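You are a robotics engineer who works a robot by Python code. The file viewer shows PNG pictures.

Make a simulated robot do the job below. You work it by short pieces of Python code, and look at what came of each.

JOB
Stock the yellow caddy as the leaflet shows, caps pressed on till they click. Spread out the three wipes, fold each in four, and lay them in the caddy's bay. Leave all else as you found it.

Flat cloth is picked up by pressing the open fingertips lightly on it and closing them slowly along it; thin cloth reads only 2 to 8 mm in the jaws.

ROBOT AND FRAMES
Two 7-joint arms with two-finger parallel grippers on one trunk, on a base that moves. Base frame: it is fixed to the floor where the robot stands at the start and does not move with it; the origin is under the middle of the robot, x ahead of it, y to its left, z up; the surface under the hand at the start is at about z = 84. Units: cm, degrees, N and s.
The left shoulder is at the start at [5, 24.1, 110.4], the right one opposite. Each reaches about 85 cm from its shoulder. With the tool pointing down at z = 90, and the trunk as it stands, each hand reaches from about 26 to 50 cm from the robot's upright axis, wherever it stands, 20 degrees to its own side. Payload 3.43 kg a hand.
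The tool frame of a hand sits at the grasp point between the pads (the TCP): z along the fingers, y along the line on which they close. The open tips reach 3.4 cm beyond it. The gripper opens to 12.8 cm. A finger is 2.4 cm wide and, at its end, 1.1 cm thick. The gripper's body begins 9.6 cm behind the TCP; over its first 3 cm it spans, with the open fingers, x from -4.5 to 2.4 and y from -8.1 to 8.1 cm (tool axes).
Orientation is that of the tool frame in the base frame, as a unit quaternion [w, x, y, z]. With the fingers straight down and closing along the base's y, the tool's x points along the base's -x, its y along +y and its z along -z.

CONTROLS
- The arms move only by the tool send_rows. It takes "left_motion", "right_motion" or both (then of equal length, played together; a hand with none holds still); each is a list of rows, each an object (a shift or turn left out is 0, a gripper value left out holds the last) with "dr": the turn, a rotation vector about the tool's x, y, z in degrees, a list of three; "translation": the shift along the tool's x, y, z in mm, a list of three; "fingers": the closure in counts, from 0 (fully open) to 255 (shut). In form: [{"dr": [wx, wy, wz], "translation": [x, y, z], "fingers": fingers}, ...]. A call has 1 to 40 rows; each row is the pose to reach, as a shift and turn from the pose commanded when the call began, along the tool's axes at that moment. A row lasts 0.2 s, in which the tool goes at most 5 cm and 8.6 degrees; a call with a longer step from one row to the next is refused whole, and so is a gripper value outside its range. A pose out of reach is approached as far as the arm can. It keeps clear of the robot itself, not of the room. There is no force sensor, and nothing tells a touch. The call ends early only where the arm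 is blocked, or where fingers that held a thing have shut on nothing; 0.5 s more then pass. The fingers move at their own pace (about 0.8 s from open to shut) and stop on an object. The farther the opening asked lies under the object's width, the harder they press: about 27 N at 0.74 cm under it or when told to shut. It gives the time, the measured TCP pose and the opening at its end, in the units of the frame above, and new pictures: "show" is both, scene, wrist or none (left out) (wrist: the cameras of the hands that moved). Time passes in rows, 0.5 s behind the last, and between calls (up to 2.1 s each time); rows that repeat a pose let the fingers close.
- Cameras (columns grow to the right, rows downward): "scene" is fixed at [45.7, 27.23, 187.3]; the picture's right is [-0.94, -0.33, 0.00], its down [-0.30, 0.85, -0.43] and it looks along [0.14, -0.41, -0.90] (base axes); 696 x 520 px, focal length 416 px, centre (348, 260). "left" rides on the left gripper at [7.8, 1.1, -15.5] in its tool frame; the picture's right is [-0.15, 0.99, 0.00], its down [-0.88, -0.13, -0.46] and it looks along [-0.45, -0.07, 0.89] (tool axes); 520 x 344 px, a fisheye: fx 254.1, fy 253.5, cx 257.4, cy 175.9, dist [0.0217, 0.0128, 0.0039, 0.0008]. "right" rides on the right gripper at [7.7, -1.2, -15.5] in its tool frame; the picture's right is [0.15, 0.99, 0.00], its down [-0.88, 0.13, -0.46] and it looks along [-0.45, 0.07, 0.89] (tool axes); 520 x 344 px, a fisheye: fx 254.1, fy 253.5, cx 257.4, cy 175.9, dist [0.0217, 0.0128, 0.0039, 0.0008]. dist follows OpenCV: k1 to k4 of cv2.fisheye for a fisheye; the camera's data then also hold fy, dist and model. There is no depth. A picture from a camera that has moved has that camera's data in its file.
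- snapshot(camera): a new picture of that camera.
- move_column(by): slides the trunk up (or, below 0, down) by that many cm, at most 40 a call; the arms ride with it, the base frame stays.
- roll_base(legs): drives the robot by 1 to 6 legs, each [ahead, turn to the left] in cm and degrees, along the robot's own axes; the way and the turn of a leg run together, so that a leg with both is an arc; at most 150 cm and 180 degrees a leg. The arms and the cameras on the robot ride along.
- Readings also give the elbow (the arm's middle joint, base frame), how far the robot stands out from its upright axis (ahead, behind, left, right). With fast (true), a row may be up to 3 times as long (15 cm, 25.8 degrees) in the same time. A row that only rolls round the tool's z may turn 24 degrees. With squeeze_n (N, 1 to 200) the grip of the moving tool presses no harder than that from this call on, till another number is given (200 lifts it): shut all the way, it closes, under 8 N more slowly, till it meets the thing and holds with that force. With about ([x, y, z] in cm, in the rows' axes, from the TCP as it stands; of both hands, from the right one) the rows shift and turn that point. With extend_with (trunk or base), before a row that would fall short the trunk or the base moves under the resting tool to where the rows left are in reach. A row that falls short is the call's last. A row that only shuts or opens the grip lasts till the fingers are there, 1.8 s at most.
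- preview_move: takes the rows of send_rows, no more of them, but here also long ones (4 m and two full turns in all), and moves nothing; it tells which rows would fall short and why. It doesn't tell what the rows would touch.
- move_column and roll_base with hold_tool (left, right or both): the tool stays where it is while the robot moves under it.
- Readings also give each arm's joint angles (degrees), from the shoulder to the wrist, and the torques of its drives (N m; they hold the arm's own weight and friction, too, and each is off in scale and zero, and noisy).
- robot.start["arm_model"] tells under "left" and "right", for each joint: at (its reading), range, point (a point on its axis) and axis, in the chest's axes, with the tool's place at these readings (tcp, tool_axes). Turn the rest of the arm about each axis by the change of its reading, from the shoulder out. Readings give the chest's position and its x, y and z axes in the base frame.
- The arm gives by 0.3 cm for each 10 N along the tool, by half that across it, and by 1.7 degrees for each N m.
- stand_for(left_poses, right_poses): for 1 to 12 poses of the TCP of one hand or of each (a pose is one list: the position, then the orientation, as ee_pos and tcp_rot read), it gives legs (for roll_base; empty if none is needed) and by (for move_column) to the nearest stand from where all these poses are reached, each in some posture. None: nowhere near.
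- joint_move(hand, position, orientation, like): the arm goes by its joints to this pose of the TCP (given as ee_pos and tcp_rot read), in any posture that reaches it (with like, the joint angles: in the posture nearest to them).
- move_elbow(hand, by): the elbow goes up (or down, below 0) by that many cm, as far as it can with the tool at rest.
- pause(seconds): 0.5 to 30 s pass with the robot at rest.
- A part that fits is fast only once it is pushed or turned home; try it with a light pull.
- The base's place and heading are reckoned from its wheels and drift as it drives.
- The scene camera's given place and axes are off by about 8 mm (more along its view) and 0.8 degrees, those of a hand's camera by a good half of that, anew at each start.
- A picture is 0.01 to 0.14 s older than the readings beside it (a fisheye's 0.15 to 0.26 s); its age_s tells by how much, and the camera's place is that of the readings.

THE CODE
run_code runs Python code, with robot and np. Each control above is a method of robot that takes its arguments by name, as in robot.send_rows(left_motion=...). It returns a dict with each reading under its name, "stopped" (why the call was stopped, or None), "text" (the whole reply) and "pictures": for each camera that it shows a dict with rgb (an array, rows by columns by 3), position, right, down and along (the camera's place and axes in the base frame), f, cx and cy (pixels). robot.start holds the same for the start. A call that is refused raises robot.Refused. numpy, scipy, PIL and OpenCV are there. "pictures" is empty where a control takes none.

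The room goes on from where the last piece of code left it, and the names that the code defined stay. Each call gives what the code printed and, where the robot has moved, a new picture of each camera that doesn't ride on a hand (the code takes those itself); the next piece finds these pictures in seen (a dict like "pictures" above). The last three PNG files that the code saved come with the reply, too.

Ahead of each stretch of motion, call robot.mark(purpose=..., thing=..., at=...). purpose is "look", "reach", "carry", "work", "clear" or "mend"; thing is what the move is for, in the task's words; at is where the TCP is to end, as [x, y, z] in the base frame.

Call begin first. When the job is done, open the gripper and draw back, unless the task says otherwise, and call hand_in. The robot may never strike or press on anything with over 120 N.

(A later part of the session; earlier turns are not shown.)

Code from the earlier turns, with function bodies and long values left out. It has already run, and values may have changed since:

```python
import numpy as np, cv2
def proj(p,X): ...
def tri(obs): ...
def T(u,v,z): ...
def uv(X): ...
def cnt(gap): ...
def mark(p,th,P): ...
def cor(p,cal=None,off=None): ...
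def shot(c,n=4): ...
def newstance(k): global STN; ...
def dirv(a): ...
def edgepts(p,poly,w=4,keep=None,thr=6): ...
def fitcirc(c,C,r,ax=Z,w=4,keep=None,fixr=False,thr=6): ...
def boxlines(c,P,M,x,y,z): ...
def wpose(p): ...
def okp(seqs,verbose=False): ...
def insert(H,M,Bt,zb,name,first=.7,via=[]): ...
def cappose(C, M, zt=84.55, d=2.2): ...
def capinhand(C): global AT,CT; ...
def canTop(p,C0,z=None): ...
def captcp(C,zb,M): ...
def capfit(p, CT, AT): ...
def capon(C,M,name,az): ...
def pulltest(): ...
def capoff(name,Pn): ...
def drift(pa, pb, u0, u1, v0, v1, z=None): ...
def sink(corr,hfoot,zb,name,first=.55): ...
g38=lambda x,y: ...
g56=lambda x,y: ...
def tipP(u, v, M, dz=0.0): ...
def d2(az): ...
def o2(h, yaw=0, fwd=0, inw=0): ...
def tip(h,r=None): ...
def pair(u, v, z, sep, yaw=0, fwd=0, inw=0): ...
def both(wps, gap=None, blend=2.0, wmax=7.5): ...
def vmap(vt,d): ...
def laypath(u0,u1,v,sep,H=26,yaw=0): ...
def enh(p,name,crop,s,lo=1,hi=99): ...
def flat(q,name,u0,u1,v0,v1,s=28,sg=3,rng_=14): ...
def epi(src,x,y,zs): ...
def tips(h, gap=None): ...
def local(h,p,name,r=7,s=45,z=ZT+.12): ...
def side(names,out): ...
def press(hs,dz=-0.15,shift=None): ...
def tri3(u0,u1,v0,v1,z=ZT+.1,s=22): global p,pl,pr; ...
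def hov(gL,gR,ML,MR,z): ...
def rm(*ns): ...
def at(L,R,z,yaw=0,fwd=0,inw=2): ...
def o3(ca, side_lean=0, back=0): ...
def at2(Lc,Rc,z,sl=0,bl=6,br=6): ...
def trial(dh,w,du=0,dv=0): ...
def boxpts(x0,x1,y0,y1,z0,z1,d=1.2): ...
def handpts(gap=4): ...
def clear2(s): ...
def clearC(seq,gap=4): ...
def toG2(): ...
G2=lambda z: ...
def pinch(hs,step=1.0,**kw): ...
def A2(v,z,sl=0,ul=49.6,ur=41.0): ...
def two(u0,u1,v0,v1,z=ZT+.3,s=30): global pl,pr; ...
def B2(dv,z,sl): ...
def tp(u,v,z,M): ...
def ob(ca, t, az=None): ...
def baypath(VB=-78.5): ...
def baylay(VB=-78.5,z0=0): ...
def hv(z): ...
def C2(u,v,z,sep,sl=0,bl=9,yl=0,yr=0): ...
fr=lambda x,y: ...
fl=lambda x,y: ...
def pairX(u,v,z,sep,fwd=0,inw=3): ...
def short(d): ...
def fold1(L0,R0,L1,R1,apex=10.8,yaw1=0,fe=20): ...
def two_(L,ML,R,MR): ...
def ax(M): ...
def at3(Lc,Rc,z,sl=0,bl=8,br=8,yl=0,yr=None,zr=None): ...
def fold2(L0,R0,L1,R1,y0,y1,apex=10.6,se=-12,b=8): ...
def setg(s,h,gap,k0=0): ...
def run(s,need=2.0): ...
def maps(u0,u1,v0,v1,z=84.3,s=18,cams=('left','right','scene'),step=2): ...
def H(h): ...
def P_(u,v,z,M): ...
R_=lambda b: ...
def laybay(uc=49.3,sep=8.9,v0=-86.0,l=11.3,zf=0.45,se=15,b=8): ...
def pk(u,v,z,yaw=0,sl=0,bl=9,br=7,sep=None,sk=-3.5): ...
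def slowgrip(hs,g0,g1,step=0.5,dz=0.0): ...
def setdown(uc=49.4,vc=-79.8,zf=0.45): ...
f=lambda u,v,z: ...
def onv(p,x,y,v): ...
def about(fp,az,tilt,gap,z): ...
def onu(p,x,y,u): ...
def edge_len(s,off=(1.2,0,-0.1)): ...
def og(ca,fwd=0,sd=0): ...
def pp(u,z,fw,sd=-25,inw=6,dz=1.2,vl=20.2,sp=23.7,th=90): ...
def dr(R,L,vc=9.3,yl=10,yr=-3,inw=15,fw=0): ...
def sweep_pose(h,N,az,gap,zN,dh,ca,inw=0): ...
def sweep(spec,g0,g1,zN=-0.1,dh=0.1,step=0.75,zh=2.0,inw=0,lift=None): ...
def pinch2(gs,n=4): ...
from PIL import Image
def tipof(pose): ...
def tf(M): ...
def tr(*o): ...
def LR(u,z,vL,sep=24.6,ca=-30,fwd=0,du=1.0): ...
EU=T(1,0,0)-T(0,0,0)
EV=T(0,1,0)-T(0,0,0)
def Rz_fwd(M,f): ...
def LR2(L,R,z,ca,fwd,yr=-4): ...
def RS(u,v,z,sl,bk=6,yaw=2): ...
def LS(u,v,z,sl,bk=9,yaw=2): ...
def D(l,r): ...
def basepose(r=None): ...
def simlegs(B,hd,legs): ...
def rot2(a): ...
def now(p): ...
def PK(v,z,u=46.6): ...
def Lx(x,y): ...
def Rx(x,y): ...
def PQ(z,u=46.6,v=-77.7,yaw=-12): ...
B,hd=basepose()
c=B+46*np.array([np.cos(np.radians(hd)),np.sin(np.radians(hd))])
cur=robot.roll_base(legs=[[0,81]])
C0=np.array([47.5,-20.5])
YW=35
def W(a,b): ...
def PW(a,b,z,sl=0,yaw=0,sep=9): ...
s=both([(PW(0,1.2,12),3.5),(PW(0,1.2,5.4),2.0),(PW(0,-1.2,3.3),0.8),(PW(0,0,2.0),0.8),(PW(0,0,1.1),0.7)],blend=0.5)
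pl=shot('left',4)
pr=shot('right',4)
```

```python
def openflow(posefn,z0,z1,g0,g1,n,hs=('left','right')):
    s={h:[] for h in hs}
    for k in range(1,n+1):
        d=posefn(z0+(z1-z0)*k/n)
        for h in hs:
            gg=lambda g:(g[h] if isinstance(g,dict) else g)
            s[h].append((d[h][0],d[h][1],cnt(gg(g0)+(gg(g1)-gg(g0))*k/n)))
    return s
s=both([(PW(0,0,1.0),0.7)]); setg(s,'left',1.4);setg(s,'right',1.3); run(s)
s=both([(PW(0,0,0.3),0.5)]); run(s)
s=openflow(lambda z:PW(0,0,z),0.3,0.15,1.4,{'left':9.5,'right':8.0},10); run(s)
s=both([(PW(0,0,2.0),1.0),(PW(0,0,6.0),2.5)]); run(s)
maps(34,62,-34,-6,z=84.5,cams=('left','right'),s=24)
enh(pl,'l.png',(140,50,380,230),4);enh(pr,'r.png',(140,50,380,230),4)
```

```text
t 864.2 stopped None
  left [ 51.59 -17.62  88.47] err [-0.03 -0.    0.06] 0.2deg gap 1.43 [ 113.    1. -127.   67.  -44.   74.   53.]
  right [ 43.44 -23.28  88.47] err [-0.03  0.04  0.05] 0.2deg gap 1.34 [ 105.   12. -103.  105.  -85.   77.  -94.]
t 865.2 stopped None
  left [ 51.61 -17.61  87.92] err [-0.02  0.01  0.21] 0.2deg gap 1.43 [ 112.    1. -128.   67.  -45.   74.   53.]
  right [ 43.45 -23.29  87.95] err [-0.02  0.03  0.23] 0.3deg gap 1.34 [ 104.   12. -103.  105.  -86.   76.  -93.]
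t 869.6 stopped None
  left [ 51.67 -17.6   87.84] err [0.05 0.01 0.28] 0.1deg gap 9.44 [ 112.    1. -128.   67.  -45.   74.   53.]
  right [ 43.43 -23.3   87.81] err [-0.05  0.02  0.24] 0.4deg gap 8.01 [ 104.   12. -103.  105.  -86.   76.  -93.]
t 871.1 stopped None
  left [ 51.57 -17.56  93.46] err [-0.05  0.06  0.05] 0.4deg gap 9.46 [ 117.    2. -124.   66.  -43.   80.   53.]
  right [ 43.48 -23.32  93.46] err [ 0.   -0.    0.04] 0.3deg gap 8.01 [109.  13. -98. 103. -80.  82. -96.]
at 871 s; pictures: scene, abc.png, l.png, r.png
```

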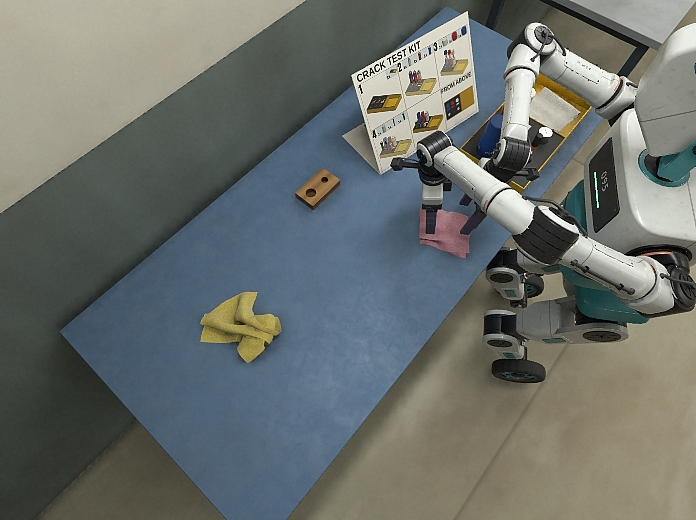

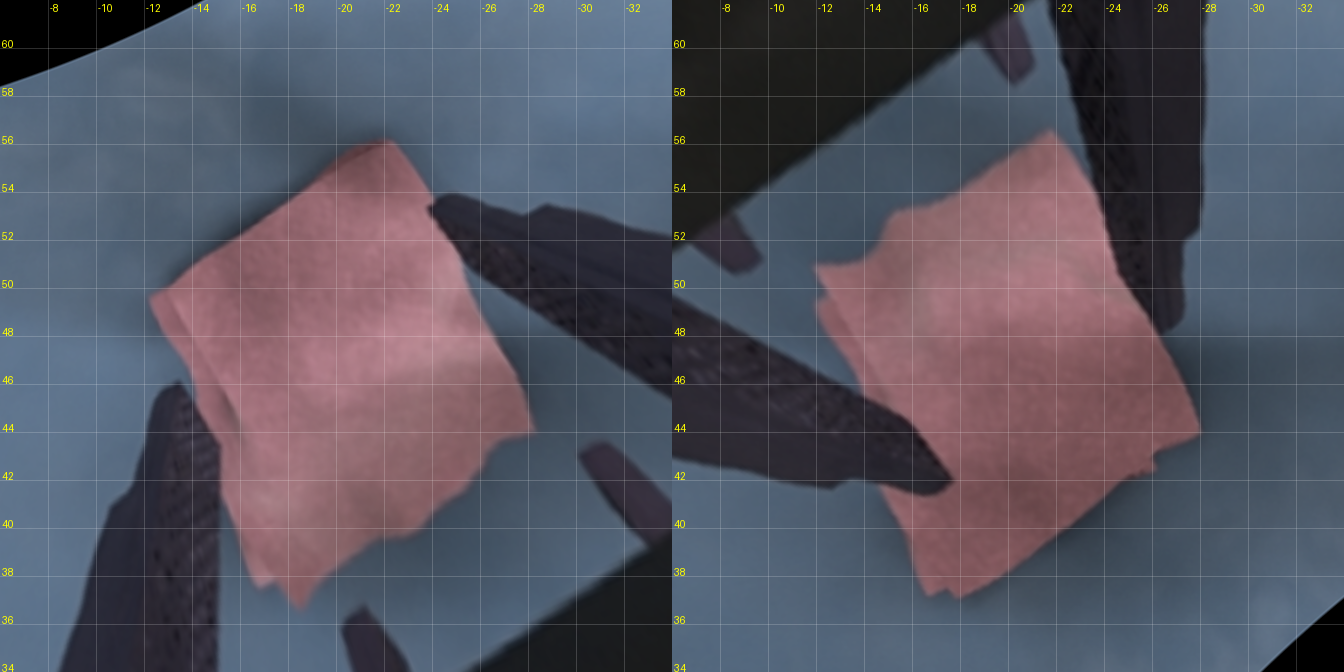

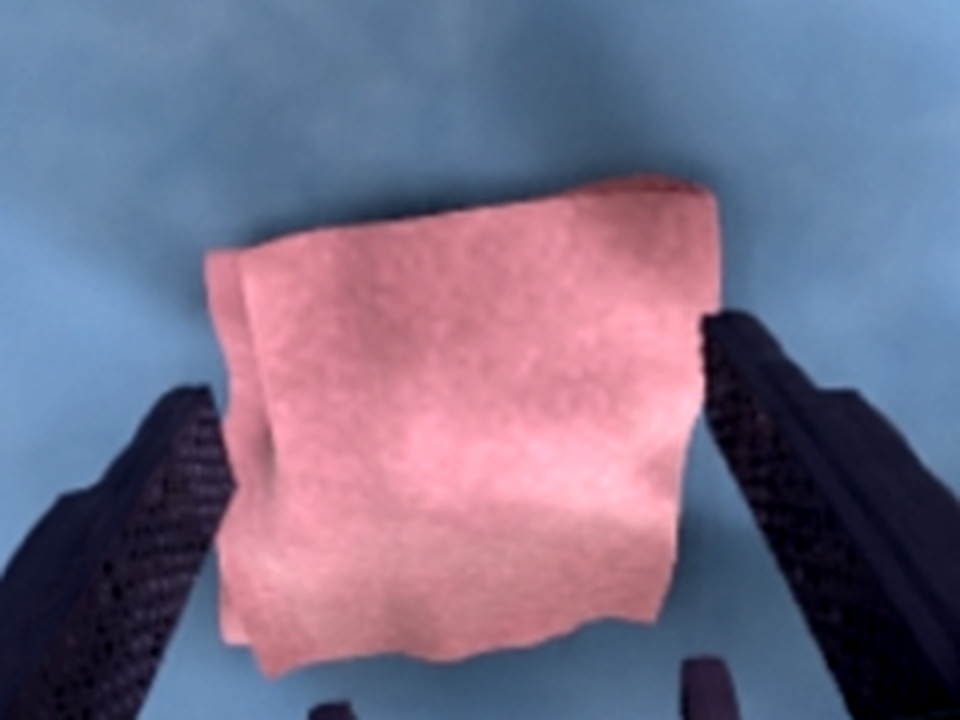

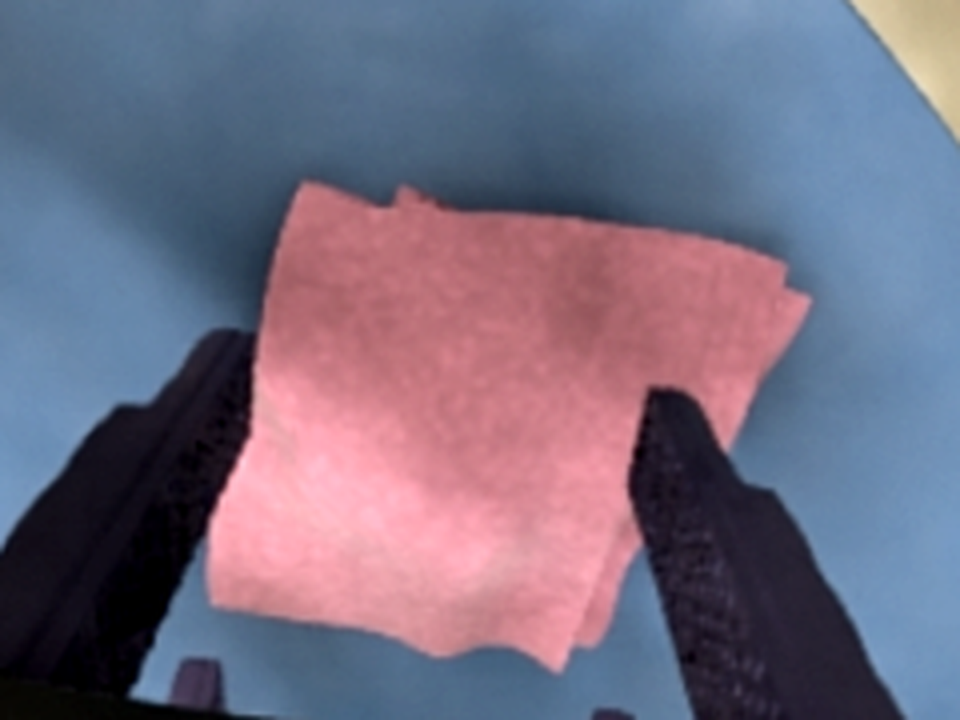

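```python
import cv2
from scipy import ndimage as ndi
pl=shot('left',12);pr=shot('right',12);cl,cr=cor(pl),cor(pr)
def projN(c,X):
    d=X-np.array(c['position']); x=d@np.array(c['right']);y=d@np.array(c['down']);z=d@np.array(c['along'])
    if 'dist' in c and c.get('model','')!='pinhole' and c['rgb'].shape[1]==520:
        r=np.hypot(x,y)+1e-9; th=np.arctan2(r,z); k=c['dist']; td=th*(1+k[0]*th**2+k[1]*th**4+k[2]*th**6+k[3]*th**8)
        return c['cx']+c['f']*td*x/r, c['cy']+c.get('fy',c['f'])*td*y/r
    return c['cx']+c['f']*x/z, c['cy']+c['f']*y/z
X=T(47,-20,84.5); print(projN(cl,X),proj(cl,X))
O=T(0,0,0)
def lort(c,C,yaw,z,r=10,s=30):
    g=(np.arange(2*r*s)+0.5)/s-r
    A,Bb=np.meshgrid(-g,-g,indexing='ij')
    ca,sa=np.cos(np.radians(yaw)),np.sin(np.radians(yaw))
    U=C[0]+A*ca-Bb*sa;V=C[1]+A*sa+Bb*ca
    X=O+U[...,None]*EU+V[...,None]*EV;X[...,2]=z
    x,y=projN(c,X)
    return cv2.remap(np.asarray(c['rgb'],np.float32),x.astype(np.float32),y.astype(np.float32),cv2.INTER_CUBIC)
from PIL import ImageDraw
def lmaps(cs,C,yaw,z,r=10,s=30,name='m.png',gain=True):
    ims=[]
    for c in cs:
        im=lort(c,C,yaw,z,r,s)
        if gain:
            lo,hi=np.percentile(im,1),np.percentile(im,99.5); im=(im-lo)/(hi-lo)*255
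        im=Image.fromarray(np.clip(im,0,255).astype(np.uint8)); d=ImageDraw.Draw(im,'RGBA')
        for k in range(-r+r%2,r+1,2):
            p=(r-k)*s; d.line([(p,0),(p,2*r*s)],fill=(255,255,255,45)); d.line([(0,p),(2*r*s,p)],fill=(255,255,255,45))
            d.text((p+2,2),str(k),fill=(255,255,0)); d.text((2,p+2),str(k),fill=(255,255,0))
        ims.append(im)
    o=Image.new('RGB',(2*r*s*len(ims),2*r*s))
    for i,im in enumerate(ims): o.paste(im,(i*2*r*s,0))
    o.save(name)
lmaps([cl,cr],C0,YW,84.6,r=10,s=40)
def hmap(c1,c2,C,yaw,zs,r=10,s=10,sig=7):
    sc=[]
    for z in zs:
        v=[]
        for c in (c1,c2):
            g=lort(c,C,yaw,z,r,s).mean(2); g=np.log(g+5); g=ndi.gaussian_filter(g,0.6)-ndi.gaussian_filter(g,2.5); g=g/np.sqrt(ndi.gaussian_filter(g*g,3)+1e-6); v.append(g)
        sc.append(ndi.gaussian_filter(v[0]*v[1],sig))
    sc=np.array(sc); return np.array(zs)[sc.argmax(0)],sc.max(0)
zz,q=hmap(cl,cr,C0,YW,np.arange(84,87.6,0.1))
np.set_printoptions(linewidth=200)
print(np.round(zz[20:181:10,20:181:10]-84.05,1)); print(np.round(q[20:181:20,20:181:20],2))
```

```text
(np.float64(252.6209453598906), np.float64(162.1837753075589)) [252.62 162.18]
[[ 0.   2.5  2.7  2.8  2.8  0.6  1.2  1.2  2.8  2.8  2.8  1.9  0.6  1.5  1.4  0.6  0.8]
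 [ 2.9  0.3  2.8  1.3  0.7  0.7  1.3  1.3  1.1  0.8  0.7  0.7  0.7  0.8  0.9  0.8  0.9]
 [ 0.5  0.4  2.9  3.4  0.6  0.6  2.1  2.1  0.9  0.8  0.7  0.7  0.8  0.8  0.9  3.1  3.3]
 [ 0.5  0.5  3.4  3.4  1.4  2.2  2.1  1.   3.1  3.2  1.3  1.3  1.3  1.3 -0.  -0.  -0. ]
 [ 0.6  2.9  2.9  2.9  0.1  0.1  2.3  2.5  3.3  0.6  2.   1.4  1.3  1.2  0.6  0.2 -0. ]
 [ 0.   3.   3.   3.4  3.1  0.3  0.4  3.3  3.3  0.6  2.1  2.1 -0.  -0.   0.6  0.7  3.2]
 [ 2.   1.   1.1  3.4  3.4  1.   0.3  3.3  0.6  2.1  0.5  2.1  2.1  2.   2.   2.1  3.2]
 [ 1.3  1.9  2.   2.8  3.4  1.9  1.8  2.8  3.3  0.9  2.6  2.1  2.1  2.1  2.2  2.3  2.3]
 [ 1.2  0.6 -0.   0.2  0.2  0.2  2.7  2.7  2.6  2.6  0.1  2.   2.1  2.2  2.2  2.2  2.9]
 [ 1.2  0.6 -0.   0.2  0.2  1.2  2.6  2.6  0.1  1.2  1.3  1.5  2.5  2.6  2.1  2.2  2.3]
 [ 2.4  0.5  0.1  2.9  2.9  3.   3.4  3.4  0.1  2.1  1.4  1.5  3.4  2.5  2.3  2.2  2.3]
 [ 1.5  1.6  0.2  2.   2.1  3.   2.2  3.   3.1  1.4  0.4  0.2  2.5  2.5  2.6  2.6  2.6]
 [ 1.1  1.6  3.1  1.1  2.   1.7  1.8  1.8  3.1 -0.   1.   2.9  2.4  2.3  2.6  2.6  2.6]
 [ 1.1  1.   2.   1.1  1.8  2.9  2.9  2.8  2.7  0.9  3.   1.7  1.7  1.6  2.3  2.6  2.6]
 [ 1.   1.4  2.   1.9  1.8  1.7  0.9  0.9  0.9  0.9  0.5  1.7  1.2  1.2  1.8  1.8  3.2]
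 [ 0.7  0.5  0.4  0.3  0.3  1.8  0.9  0.8  0.9  0.8  0.4  0.3  0.4  0.8  0.1  0.1  3.4]
 [ 0.7  0.7  0.4  0.3  0.3  1.9  0.9  0.8  0.9  2.3  3.4  0.3  0.4  0.8 -0.  -0.   0.2]]
[[0.14 0.1  0.16 0.14 0.12 0.23 0.16 0.17 0.18]
 [0.2  0.02 0.08 0.2  0.16 0.37 0.25 0.28 0.25]
 [0.09 0.15 0.15 0.17 0.14 0.16 0.31 0.23 0.17]
 [0.11 0.09 0.17 0.15 0.25 0.19 0.14 0.24 0.08]
 [0.15 0.18 0.19 0.22 0.16 0.15 0.12 0.2  0.07]
 [0.12 0.08 0.15 0.17 0.19 0.17 0.31 0.12 0.02]
 [0.39 0.08 0.18 0.13 0.13 0.15 0.3  0.16 0.13]
 [0.13 0.17 0.16 0.21 0.28 0.11 0.34 0.13 0.17]
 [0.2  0.23 0.18 0.27 0.25 0.18 0.14 0.27 0.18]]
at 871 s; pictures: m.png
```

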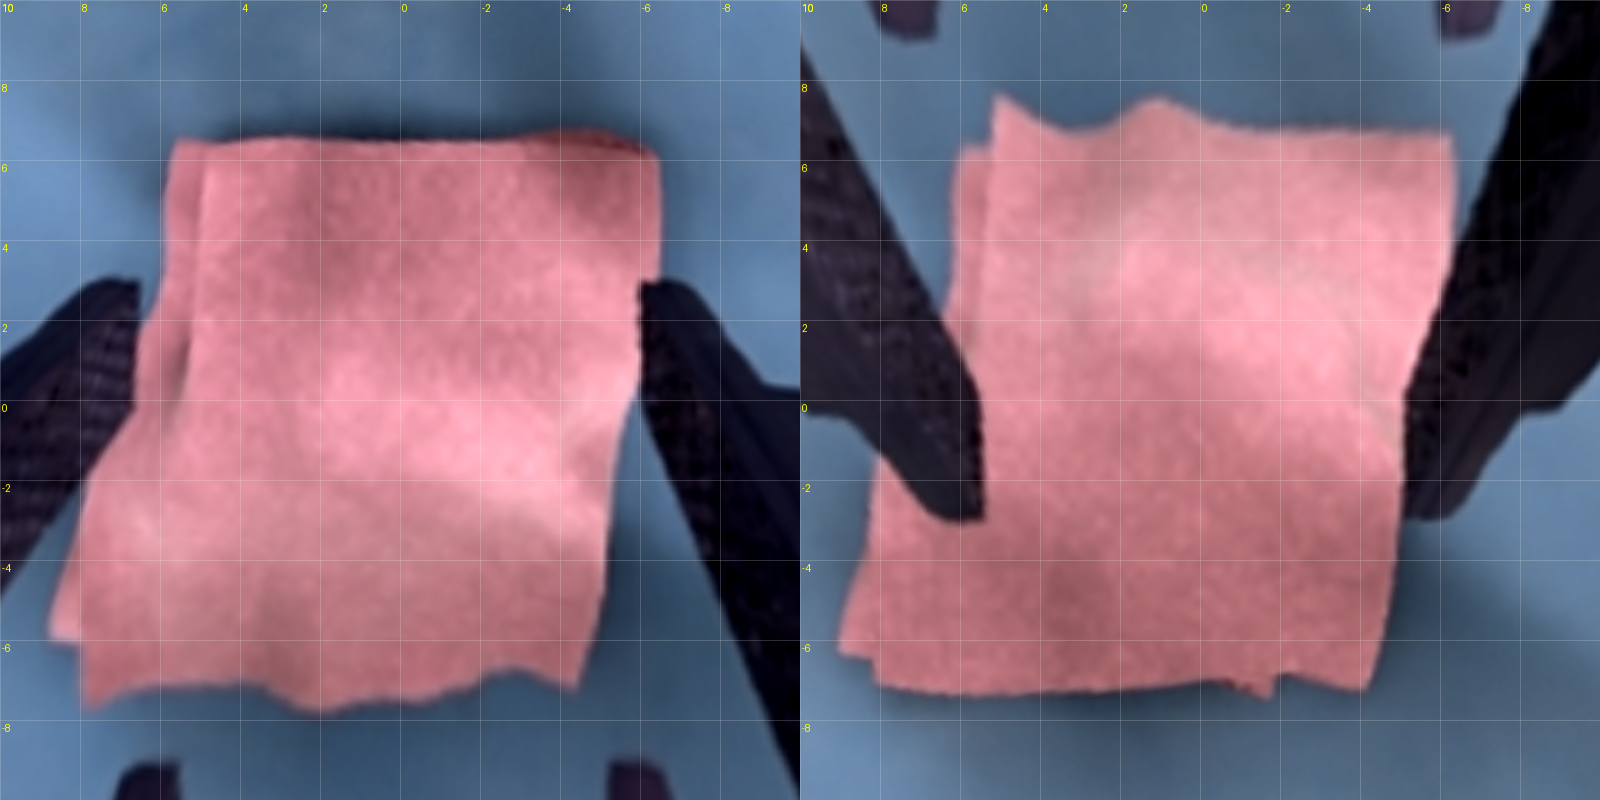

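```python
def PS(z,db=0): return PW(-0.1,-2.95+db,z,yaw=-10.5,sep=8.9)
s=both([(PS(4.0),2.0),(PS(1.8),1.2)]); setg(s,'left',5.8);setg(s,'right',5.8)
print(clear2(s))
mark('mend','pink wipe',T(*W(4.3,-3.7),87.6))
run(s)
pl=shot('left',6);pr=shot('right',6)
local('left',pl,'l.png',r=7,s=45,z=84.6);local('right',pr,'r.png',r=7,s=45,z=84.6)
```

```text
[3.  2.9 2.9 2.9 2.9 2.9]
t 872.6 stopped None
  left [ 53.66 -20.89  89.2 ] err [ 0.02  0.02 -0.01] 0.1deg gap 5.88 [ 110.   -5. -124.   58.  -46.   80.   45.]
  right [ 44.72 -24.98  89.2 ] err [ 0.04  0.01 -0.02] 0.2deg gap 5.82 [ 107.   15. -103.  106.  -84.   78.  -85.]
at 873 s; pictures: scene, l.png, r.png
```

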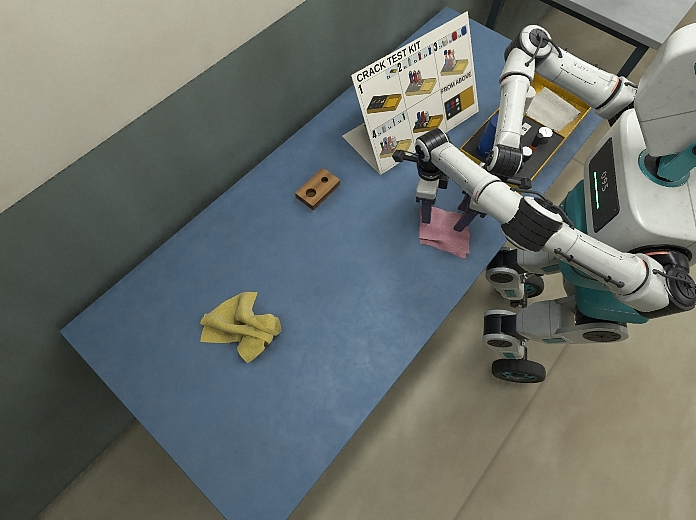

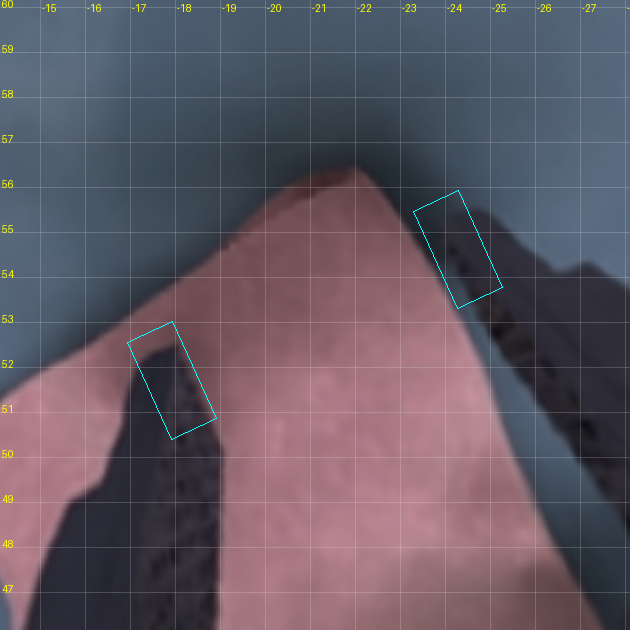

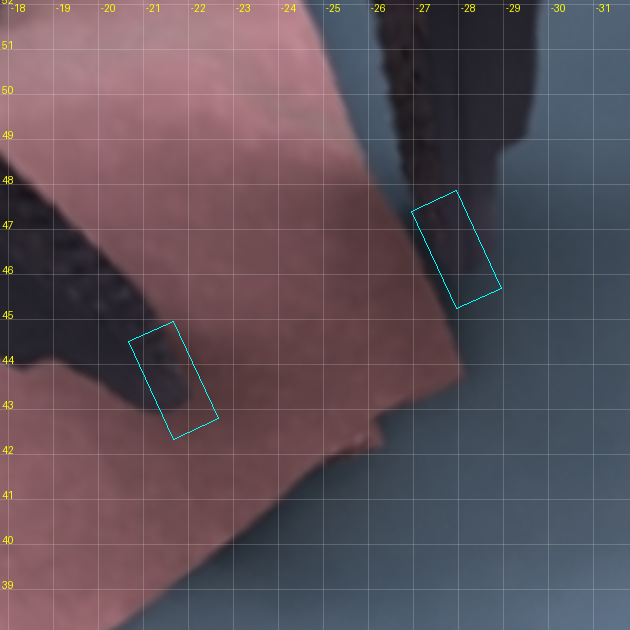

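```python
def PS(z,db=0,sl=1.5): return PW(-0.1,-3.1+db,z,sl=sl,yaw=-10.5,sep=8.9)
s=both([(PS(0.05),0.7)]); run(s)
s=openflow(lambda z:PS(z),0.05,0.0,5.8,0.0,9); 
for h in s: s[h]+= [(s[h][-1][0],s[h][-1][1],255)]*2
run(s)
print(cur['left_finger_gap'],cur['right_finger_gap'])
pl=shot('left',4);pr=shot('right',4)
enh(pl,'l.png',(130,60,330,220),5);enh(pr,'r.png',(190,60,390,220),5)
```

```text
t 874.0 stopped None
  left [ 53.68 -21.06  87.69] err [-0.05  0.05  0.23] 0.2deg gap 5.85 [ 109.   -7. -125.   58.  -47.   78.   46.]
  right [ 44.71 -25.16  87.76] err [-0.06  0.04  0.29] 0.4deg gap 5.82 [ 105.   16. -104.  108.  -87.   75.  -83.]
t 882.1 stopped None
  left [ 53.68 -21.22  87.81] err [-0.05 -0.1   0.4 ] 0.3deg gap 0.73 [ 109.   -7. -125.   58.  -47.   79.   46.]
  right [ 44.76 -25.13  87.93] err [-0.    0.07  0.51] 0.3deg gap 0.73 [ 105.   16. -104.  108.  -87.   76.  -83.]
0.73 0.73
at 882 s; pictures: scene, l.png, r.png
```

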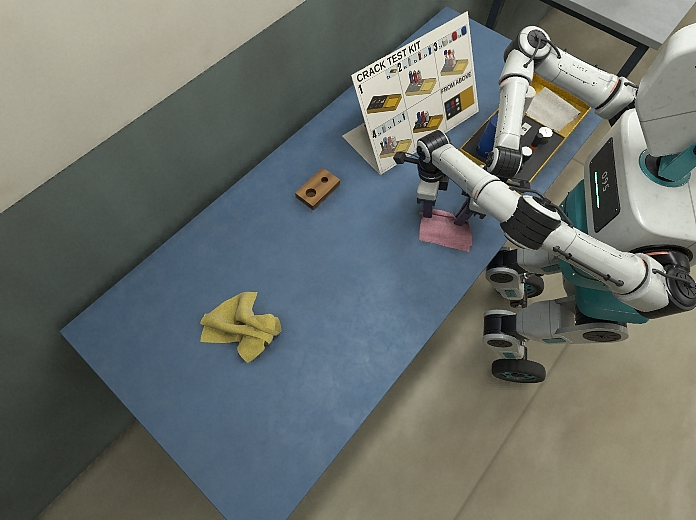

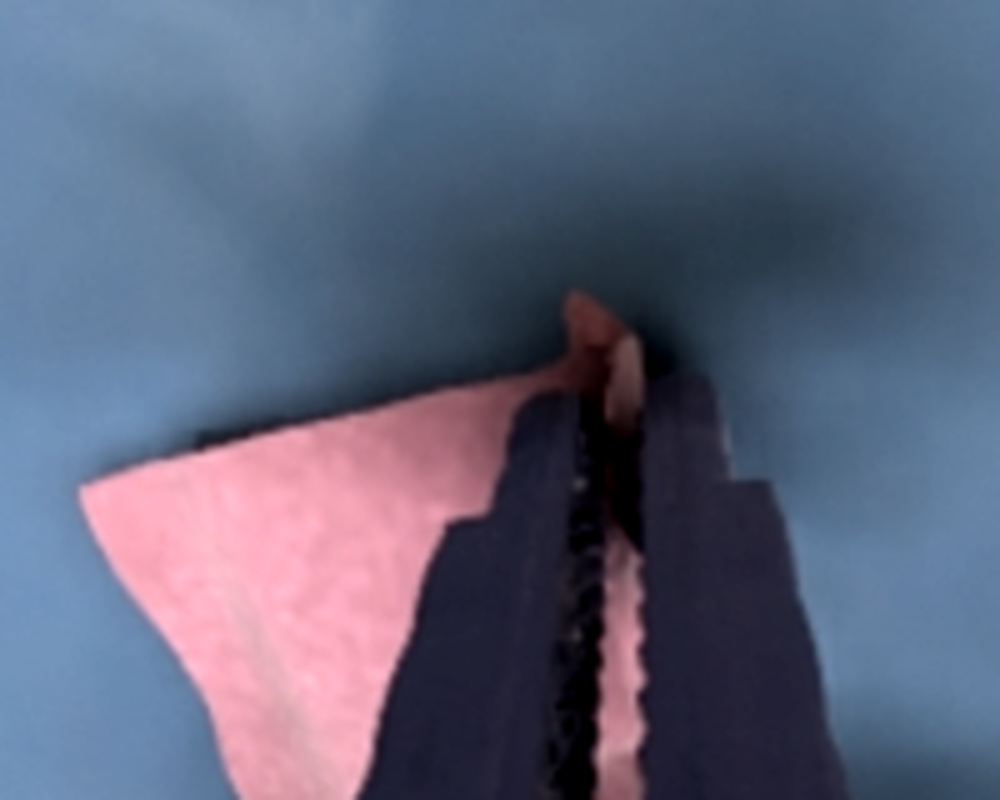

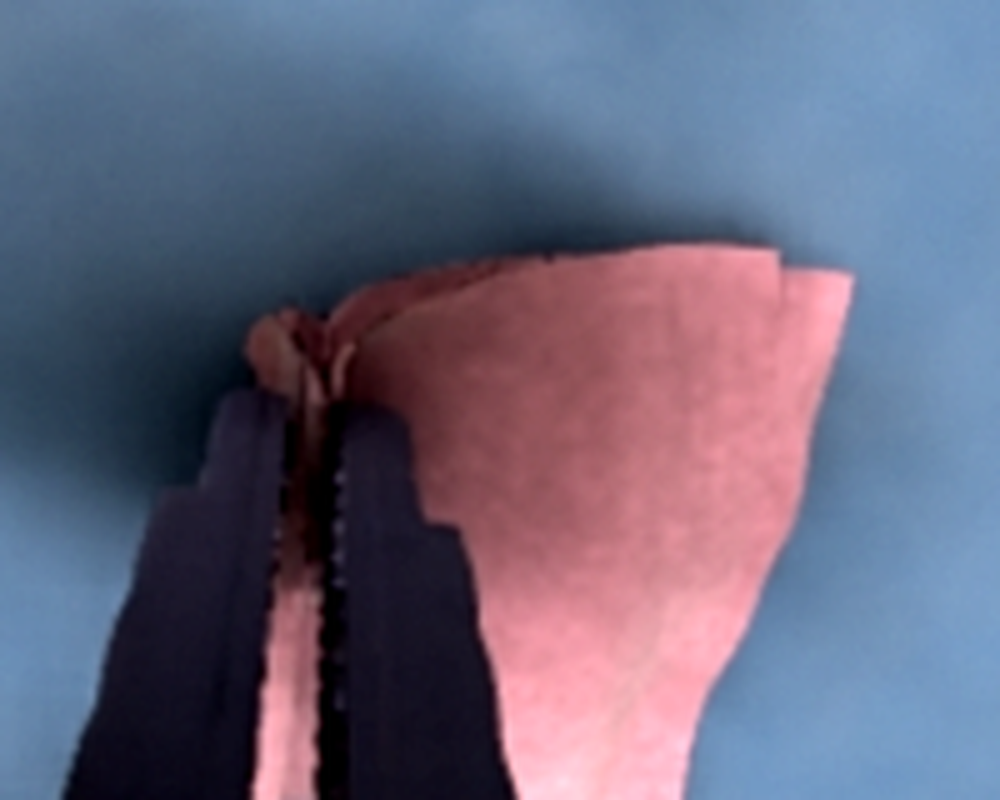

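```python
s=both([(PS(1.5,0.3),0.6),(PS(6,1.5,0),1.2),(PW(0,0,13,yaw=-3,sep=8.9),2.0)]); run(s)
pl=shot('left',4);pr=shot('right',4);ps=shot('scene',6)
enh(pl,'l.png',(150,60,350,220),4);enh(pr,'r.png',(170,60,370,220),4);enh(ps,'s.png',(400,170,500,260),9)
```

```text
t 884.9 stopped None
  left [ 51.73 -17.83 100.47] err [0.   0.03 0.06] 0.4deg gap 0.28 [ 121.    1. -120.   59.  -42.   90.   49.]
  right [ 43.35 -23.09 100.46] err [-0.02 -0.01  0.04] 0.2deg gap 0.28 [116.  12. -93.  99. -72.  88. -96.]
at 885 s; pictures: scene, l.png, r.png, s.png
```

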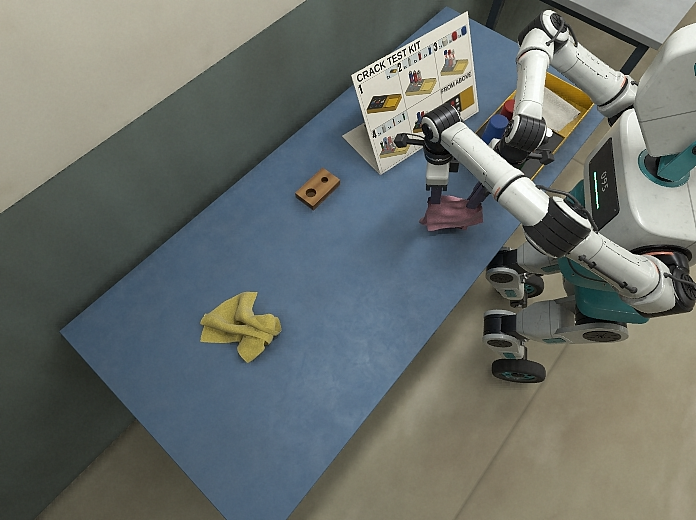

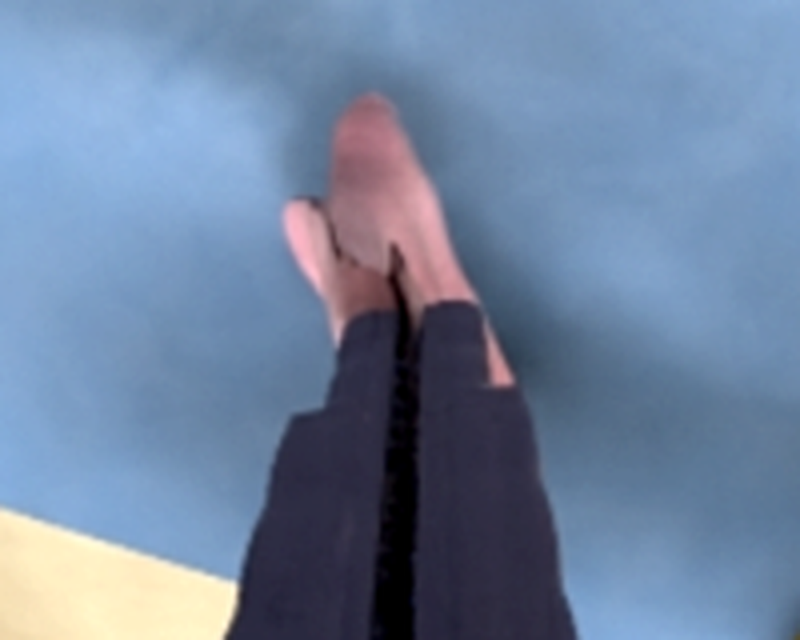

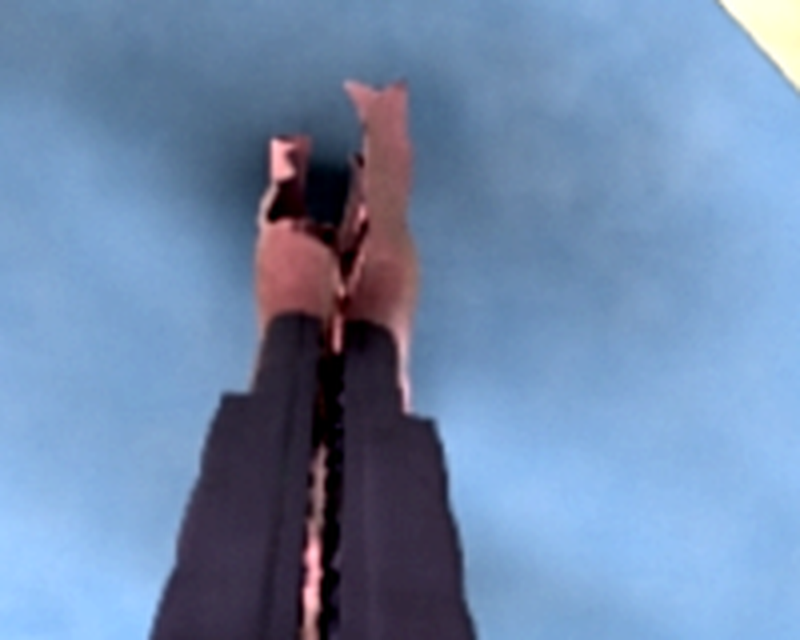

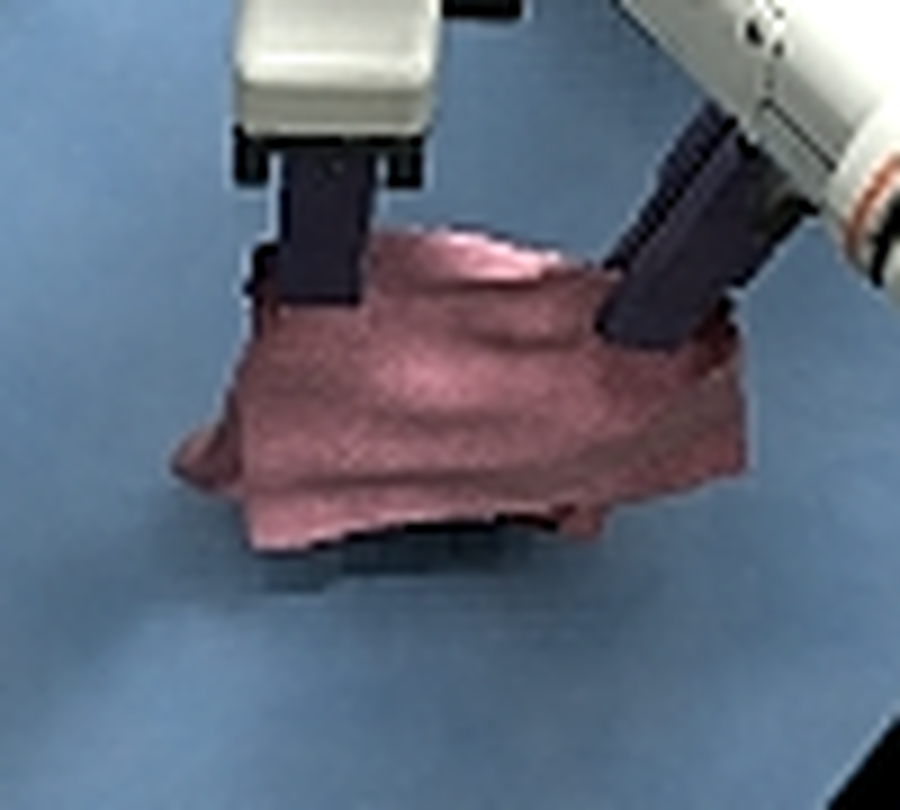

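```python
cl,cr,cs=cor(pl),cor(pr),cor(ps)
def ab(X): 
    p=uv(X); return np.round(np.r_[rot2(-YW)@(p[:2]-C0),p[2]-84.05],1)
for n,o in [('far low',[(cs,419.4,221.7),(cl,243,83.3)]),('far top',[(cs,427.8,230.6),(cl,222.5,110)]),('near top',[(cs,482.8,221.7),(cr,271.3,80.8)]),('near low',[(cs,466.1,229.4),(cr,242.5,94.5)]),('far low/near top x',[(cs,427.8,230.6),(cl,243,83.3)])]:
    X=tri(o); print(n,ab(X[0]),X[1])
print(ab(T(*tip('left'))),ab(T(*tip('right'))))
```

```text
far low [7.9 0.1 4.4] [0.32, 0.32]
far top [5.6 2.8 4.8] [0.31, 0.31]
near top [-8.6  1.   7.8] [0.84, 0.84]
near low [-5.6 -1.4  0.3] [0.15, 0.15]
far low/near top x [5.7 0.4 0.1] [0.62, 0.62]
[ 4.4 -0.2 13.1] [-4.5  0.2 13. ]
at 885 s; pictures: none, as the robot has not moved
```

```python
def PV(b,z): return PW(0,b,z,yaw=-2,sep=8.9)
s=both([(PV(3,16),2.5),(PV(8.5,16.5),2.0),(PV(6.5,13.4),1.6),(PV(0,9.5),1.8),(PV(-5.5,5),1.8),(PV(-9.5,1.6),1.3)],blend=1.5)
print(clear2(s))
mark('mend','pink wipe',T(*W(4.4,-9.5),89))
run(s)
pl=shot('left',4);pr=shot('right',4);ps=shot('scene',6)
lmaps([cor(pl),cor(pr),cor(ps)],W(0,-2),YW,84.4,r=12,s=26)
```

```text
[2.9 2.9 2.9 2.9 2.9 2.9 2.9 2.9 2.9 2.9 2.9 2.9 2.9 2.9 2.9 2.9 2.9 2.9 2.9 2.9 2.9]
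t 889.8 stopped None
  left [ 57.07 -25.53  88.98] err [-0.06  0.03 -0.03] 0.3deg gap 0.28 [ 105.  -15. -121.   42.  -47.   84.   52.]
  right [ 48.89 -30.94  89.05] err [ 0.02 -0.    0.03] 0.1deg gap 0.28 [ 106.   29. -104.  115.  -86.   78.  -98.]
at 890 s; pictures: scene, m.png
```

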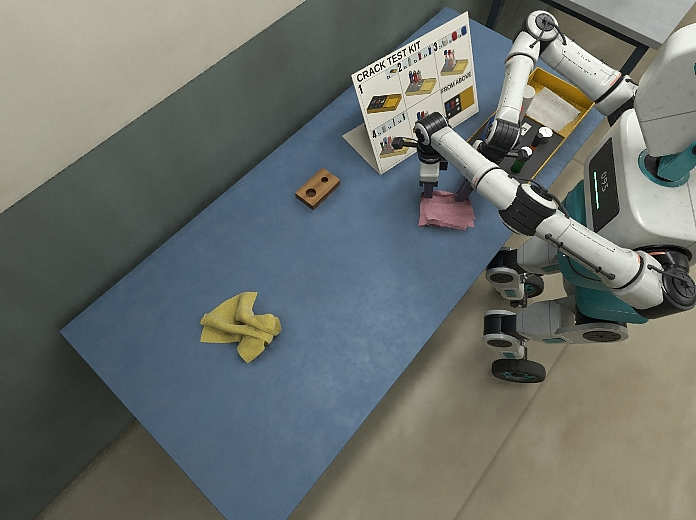

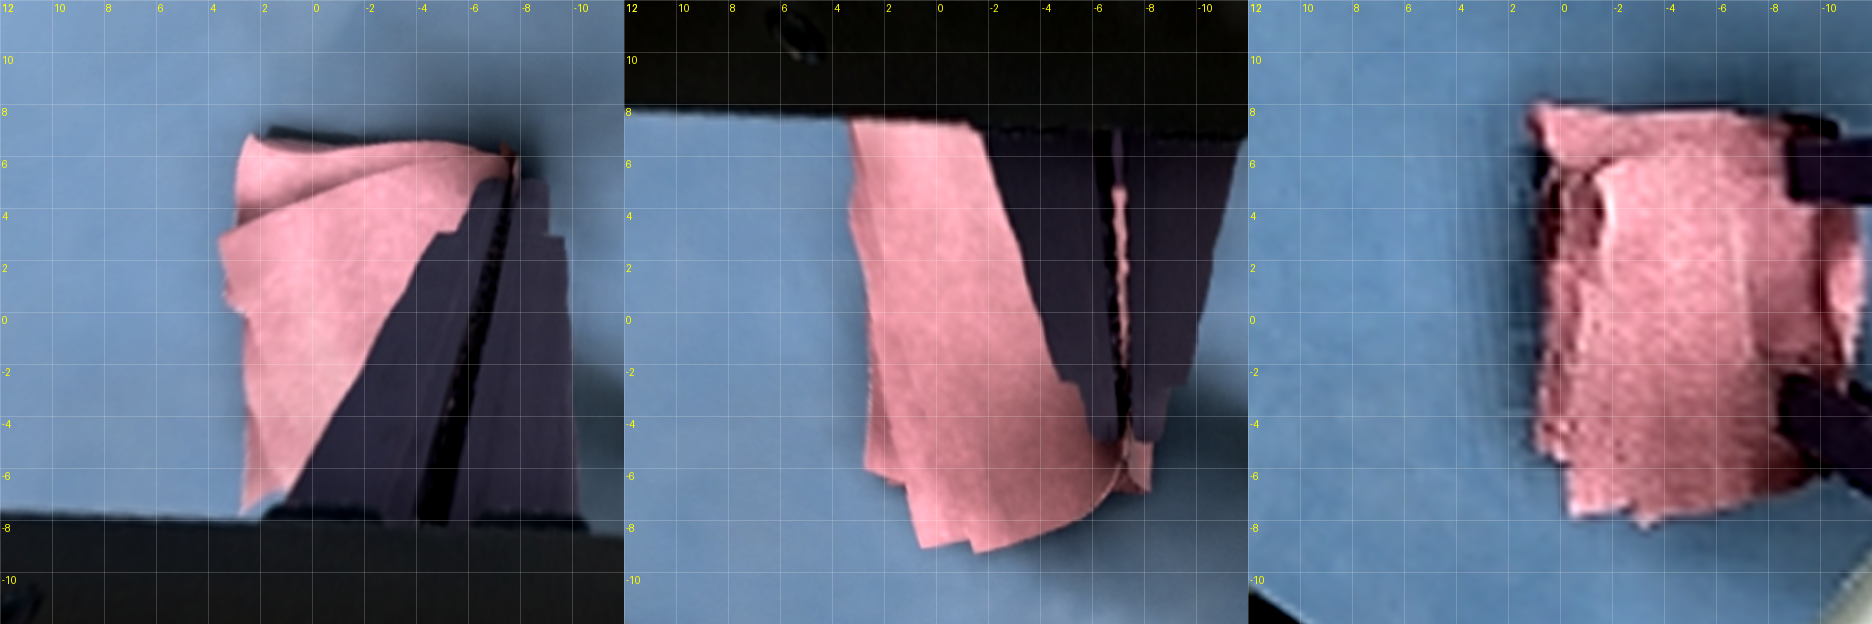

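```python
pl=shot('left',8);pr=shot('right',8);ps=shot('scene',16)
enh(pl,'l.png',(110,100,290,280),5);enh(pr,'r.png',(230,80,420,250),5);enh(ps,'s.png',(410,180,485,240),14)
```

```text
at 890 s; pictures: l.png, r.png, s.png
```

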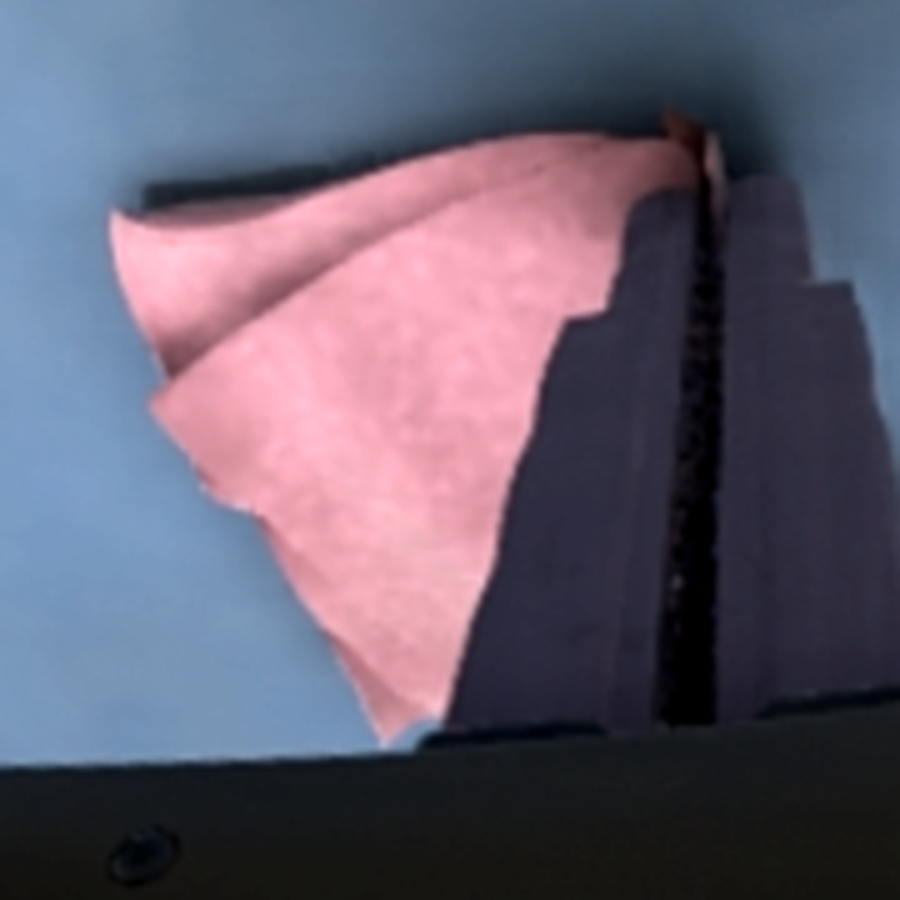

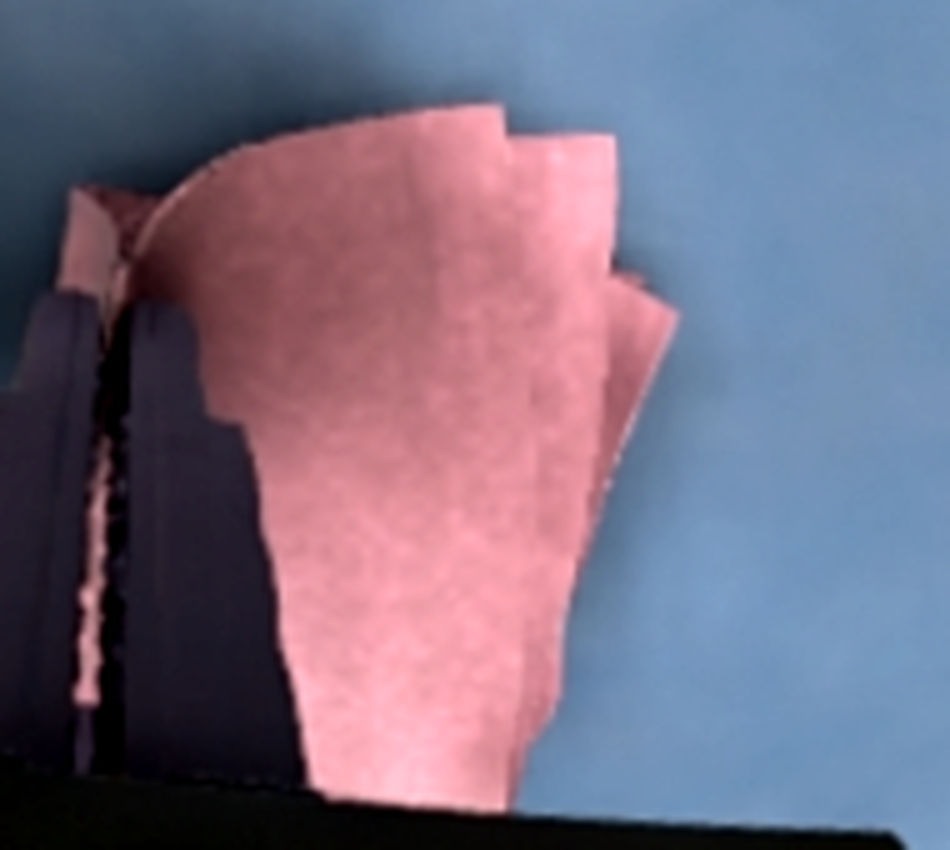

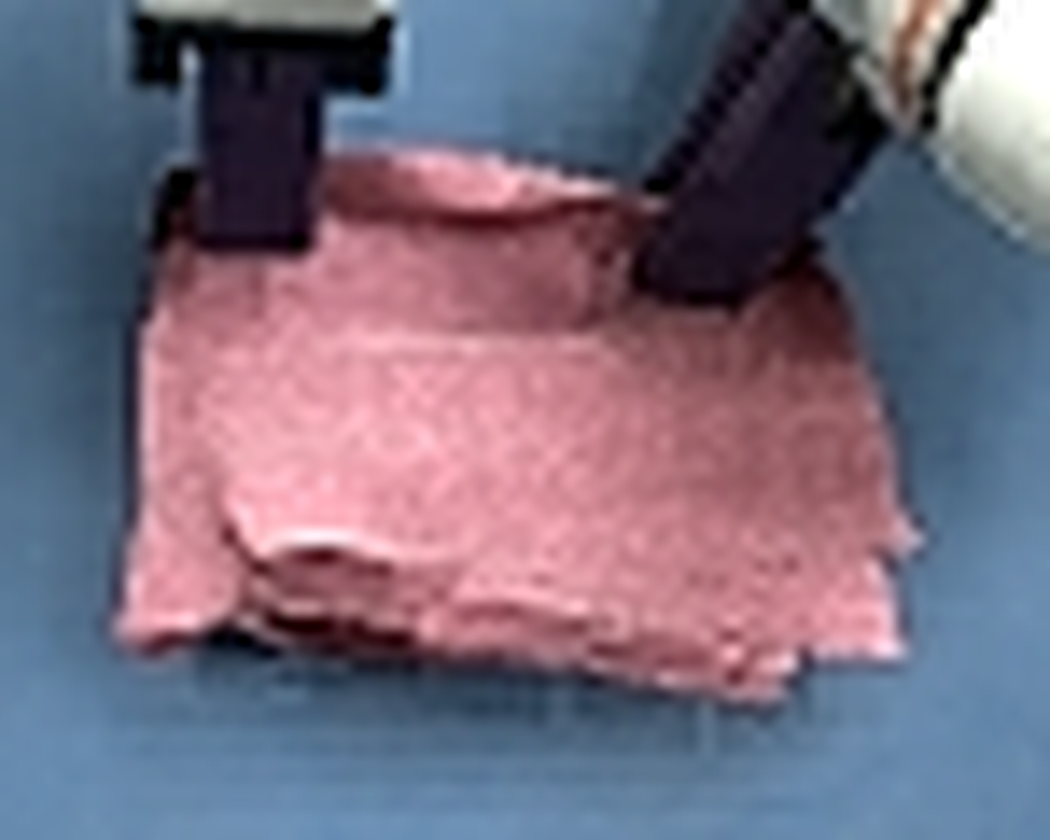

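```python
s=both([(PV(-10.0,1.5),0.7)]); setg(s,'left',2.6);setg(s,'right',2.6); run(s)
s=both([(PV(-10.6,5.5),1.8),(PW(-2.0,-2.0,6.5,yaw=8,sep=8.9),2.5)]); setg(s,'left',4.0,3);setg(s,'right',4.0,3)
mark('mend','pink wipe',T(*W(2.4,-1.4),93))
run(s)
pl=shot('left',8);pr=shot('right',8);ps=shot('scene',12)
lmaps([cor(pl),cor(pr),cor(ps)],W(0,-4),YW,84.4,r=12,s=26)
enh(pl,'l.png',(170,50,400,240),4);enh(pr,'r.png',(110,60,340,250),4)
```

```text
t 890.7 stopped None
  left [ 57.38 -25.98  88.93] err [-0.04 -0.    0.02] 0.2deg gap 2.58 [ 104.  -17. -121.   40.  -47.   85.   51.]
  right [ 49.12 -31.27  88.94] err [-0.03  0.07  0.02] 0.1deg gap 2.58 [ 107.   30. -105.  115.  -86.   77.  -99.]
t 892.6 stopped None
  left [ 50.58 -19.85  93.95] err [-0.08  0.04  0.04] 0.2deg gap 3.98 [ 117.    4. -120.   71.  -46.   79.   66.]
  right [ 43.45 -26.54  93.95] err [0.   0.06 0.03] 0.1deg gap 3.98 [ 110.   19.  -97.  111.  -79.   82. -102.]
at 893 s; pictures: scene, m.png, l.png, r.png
```

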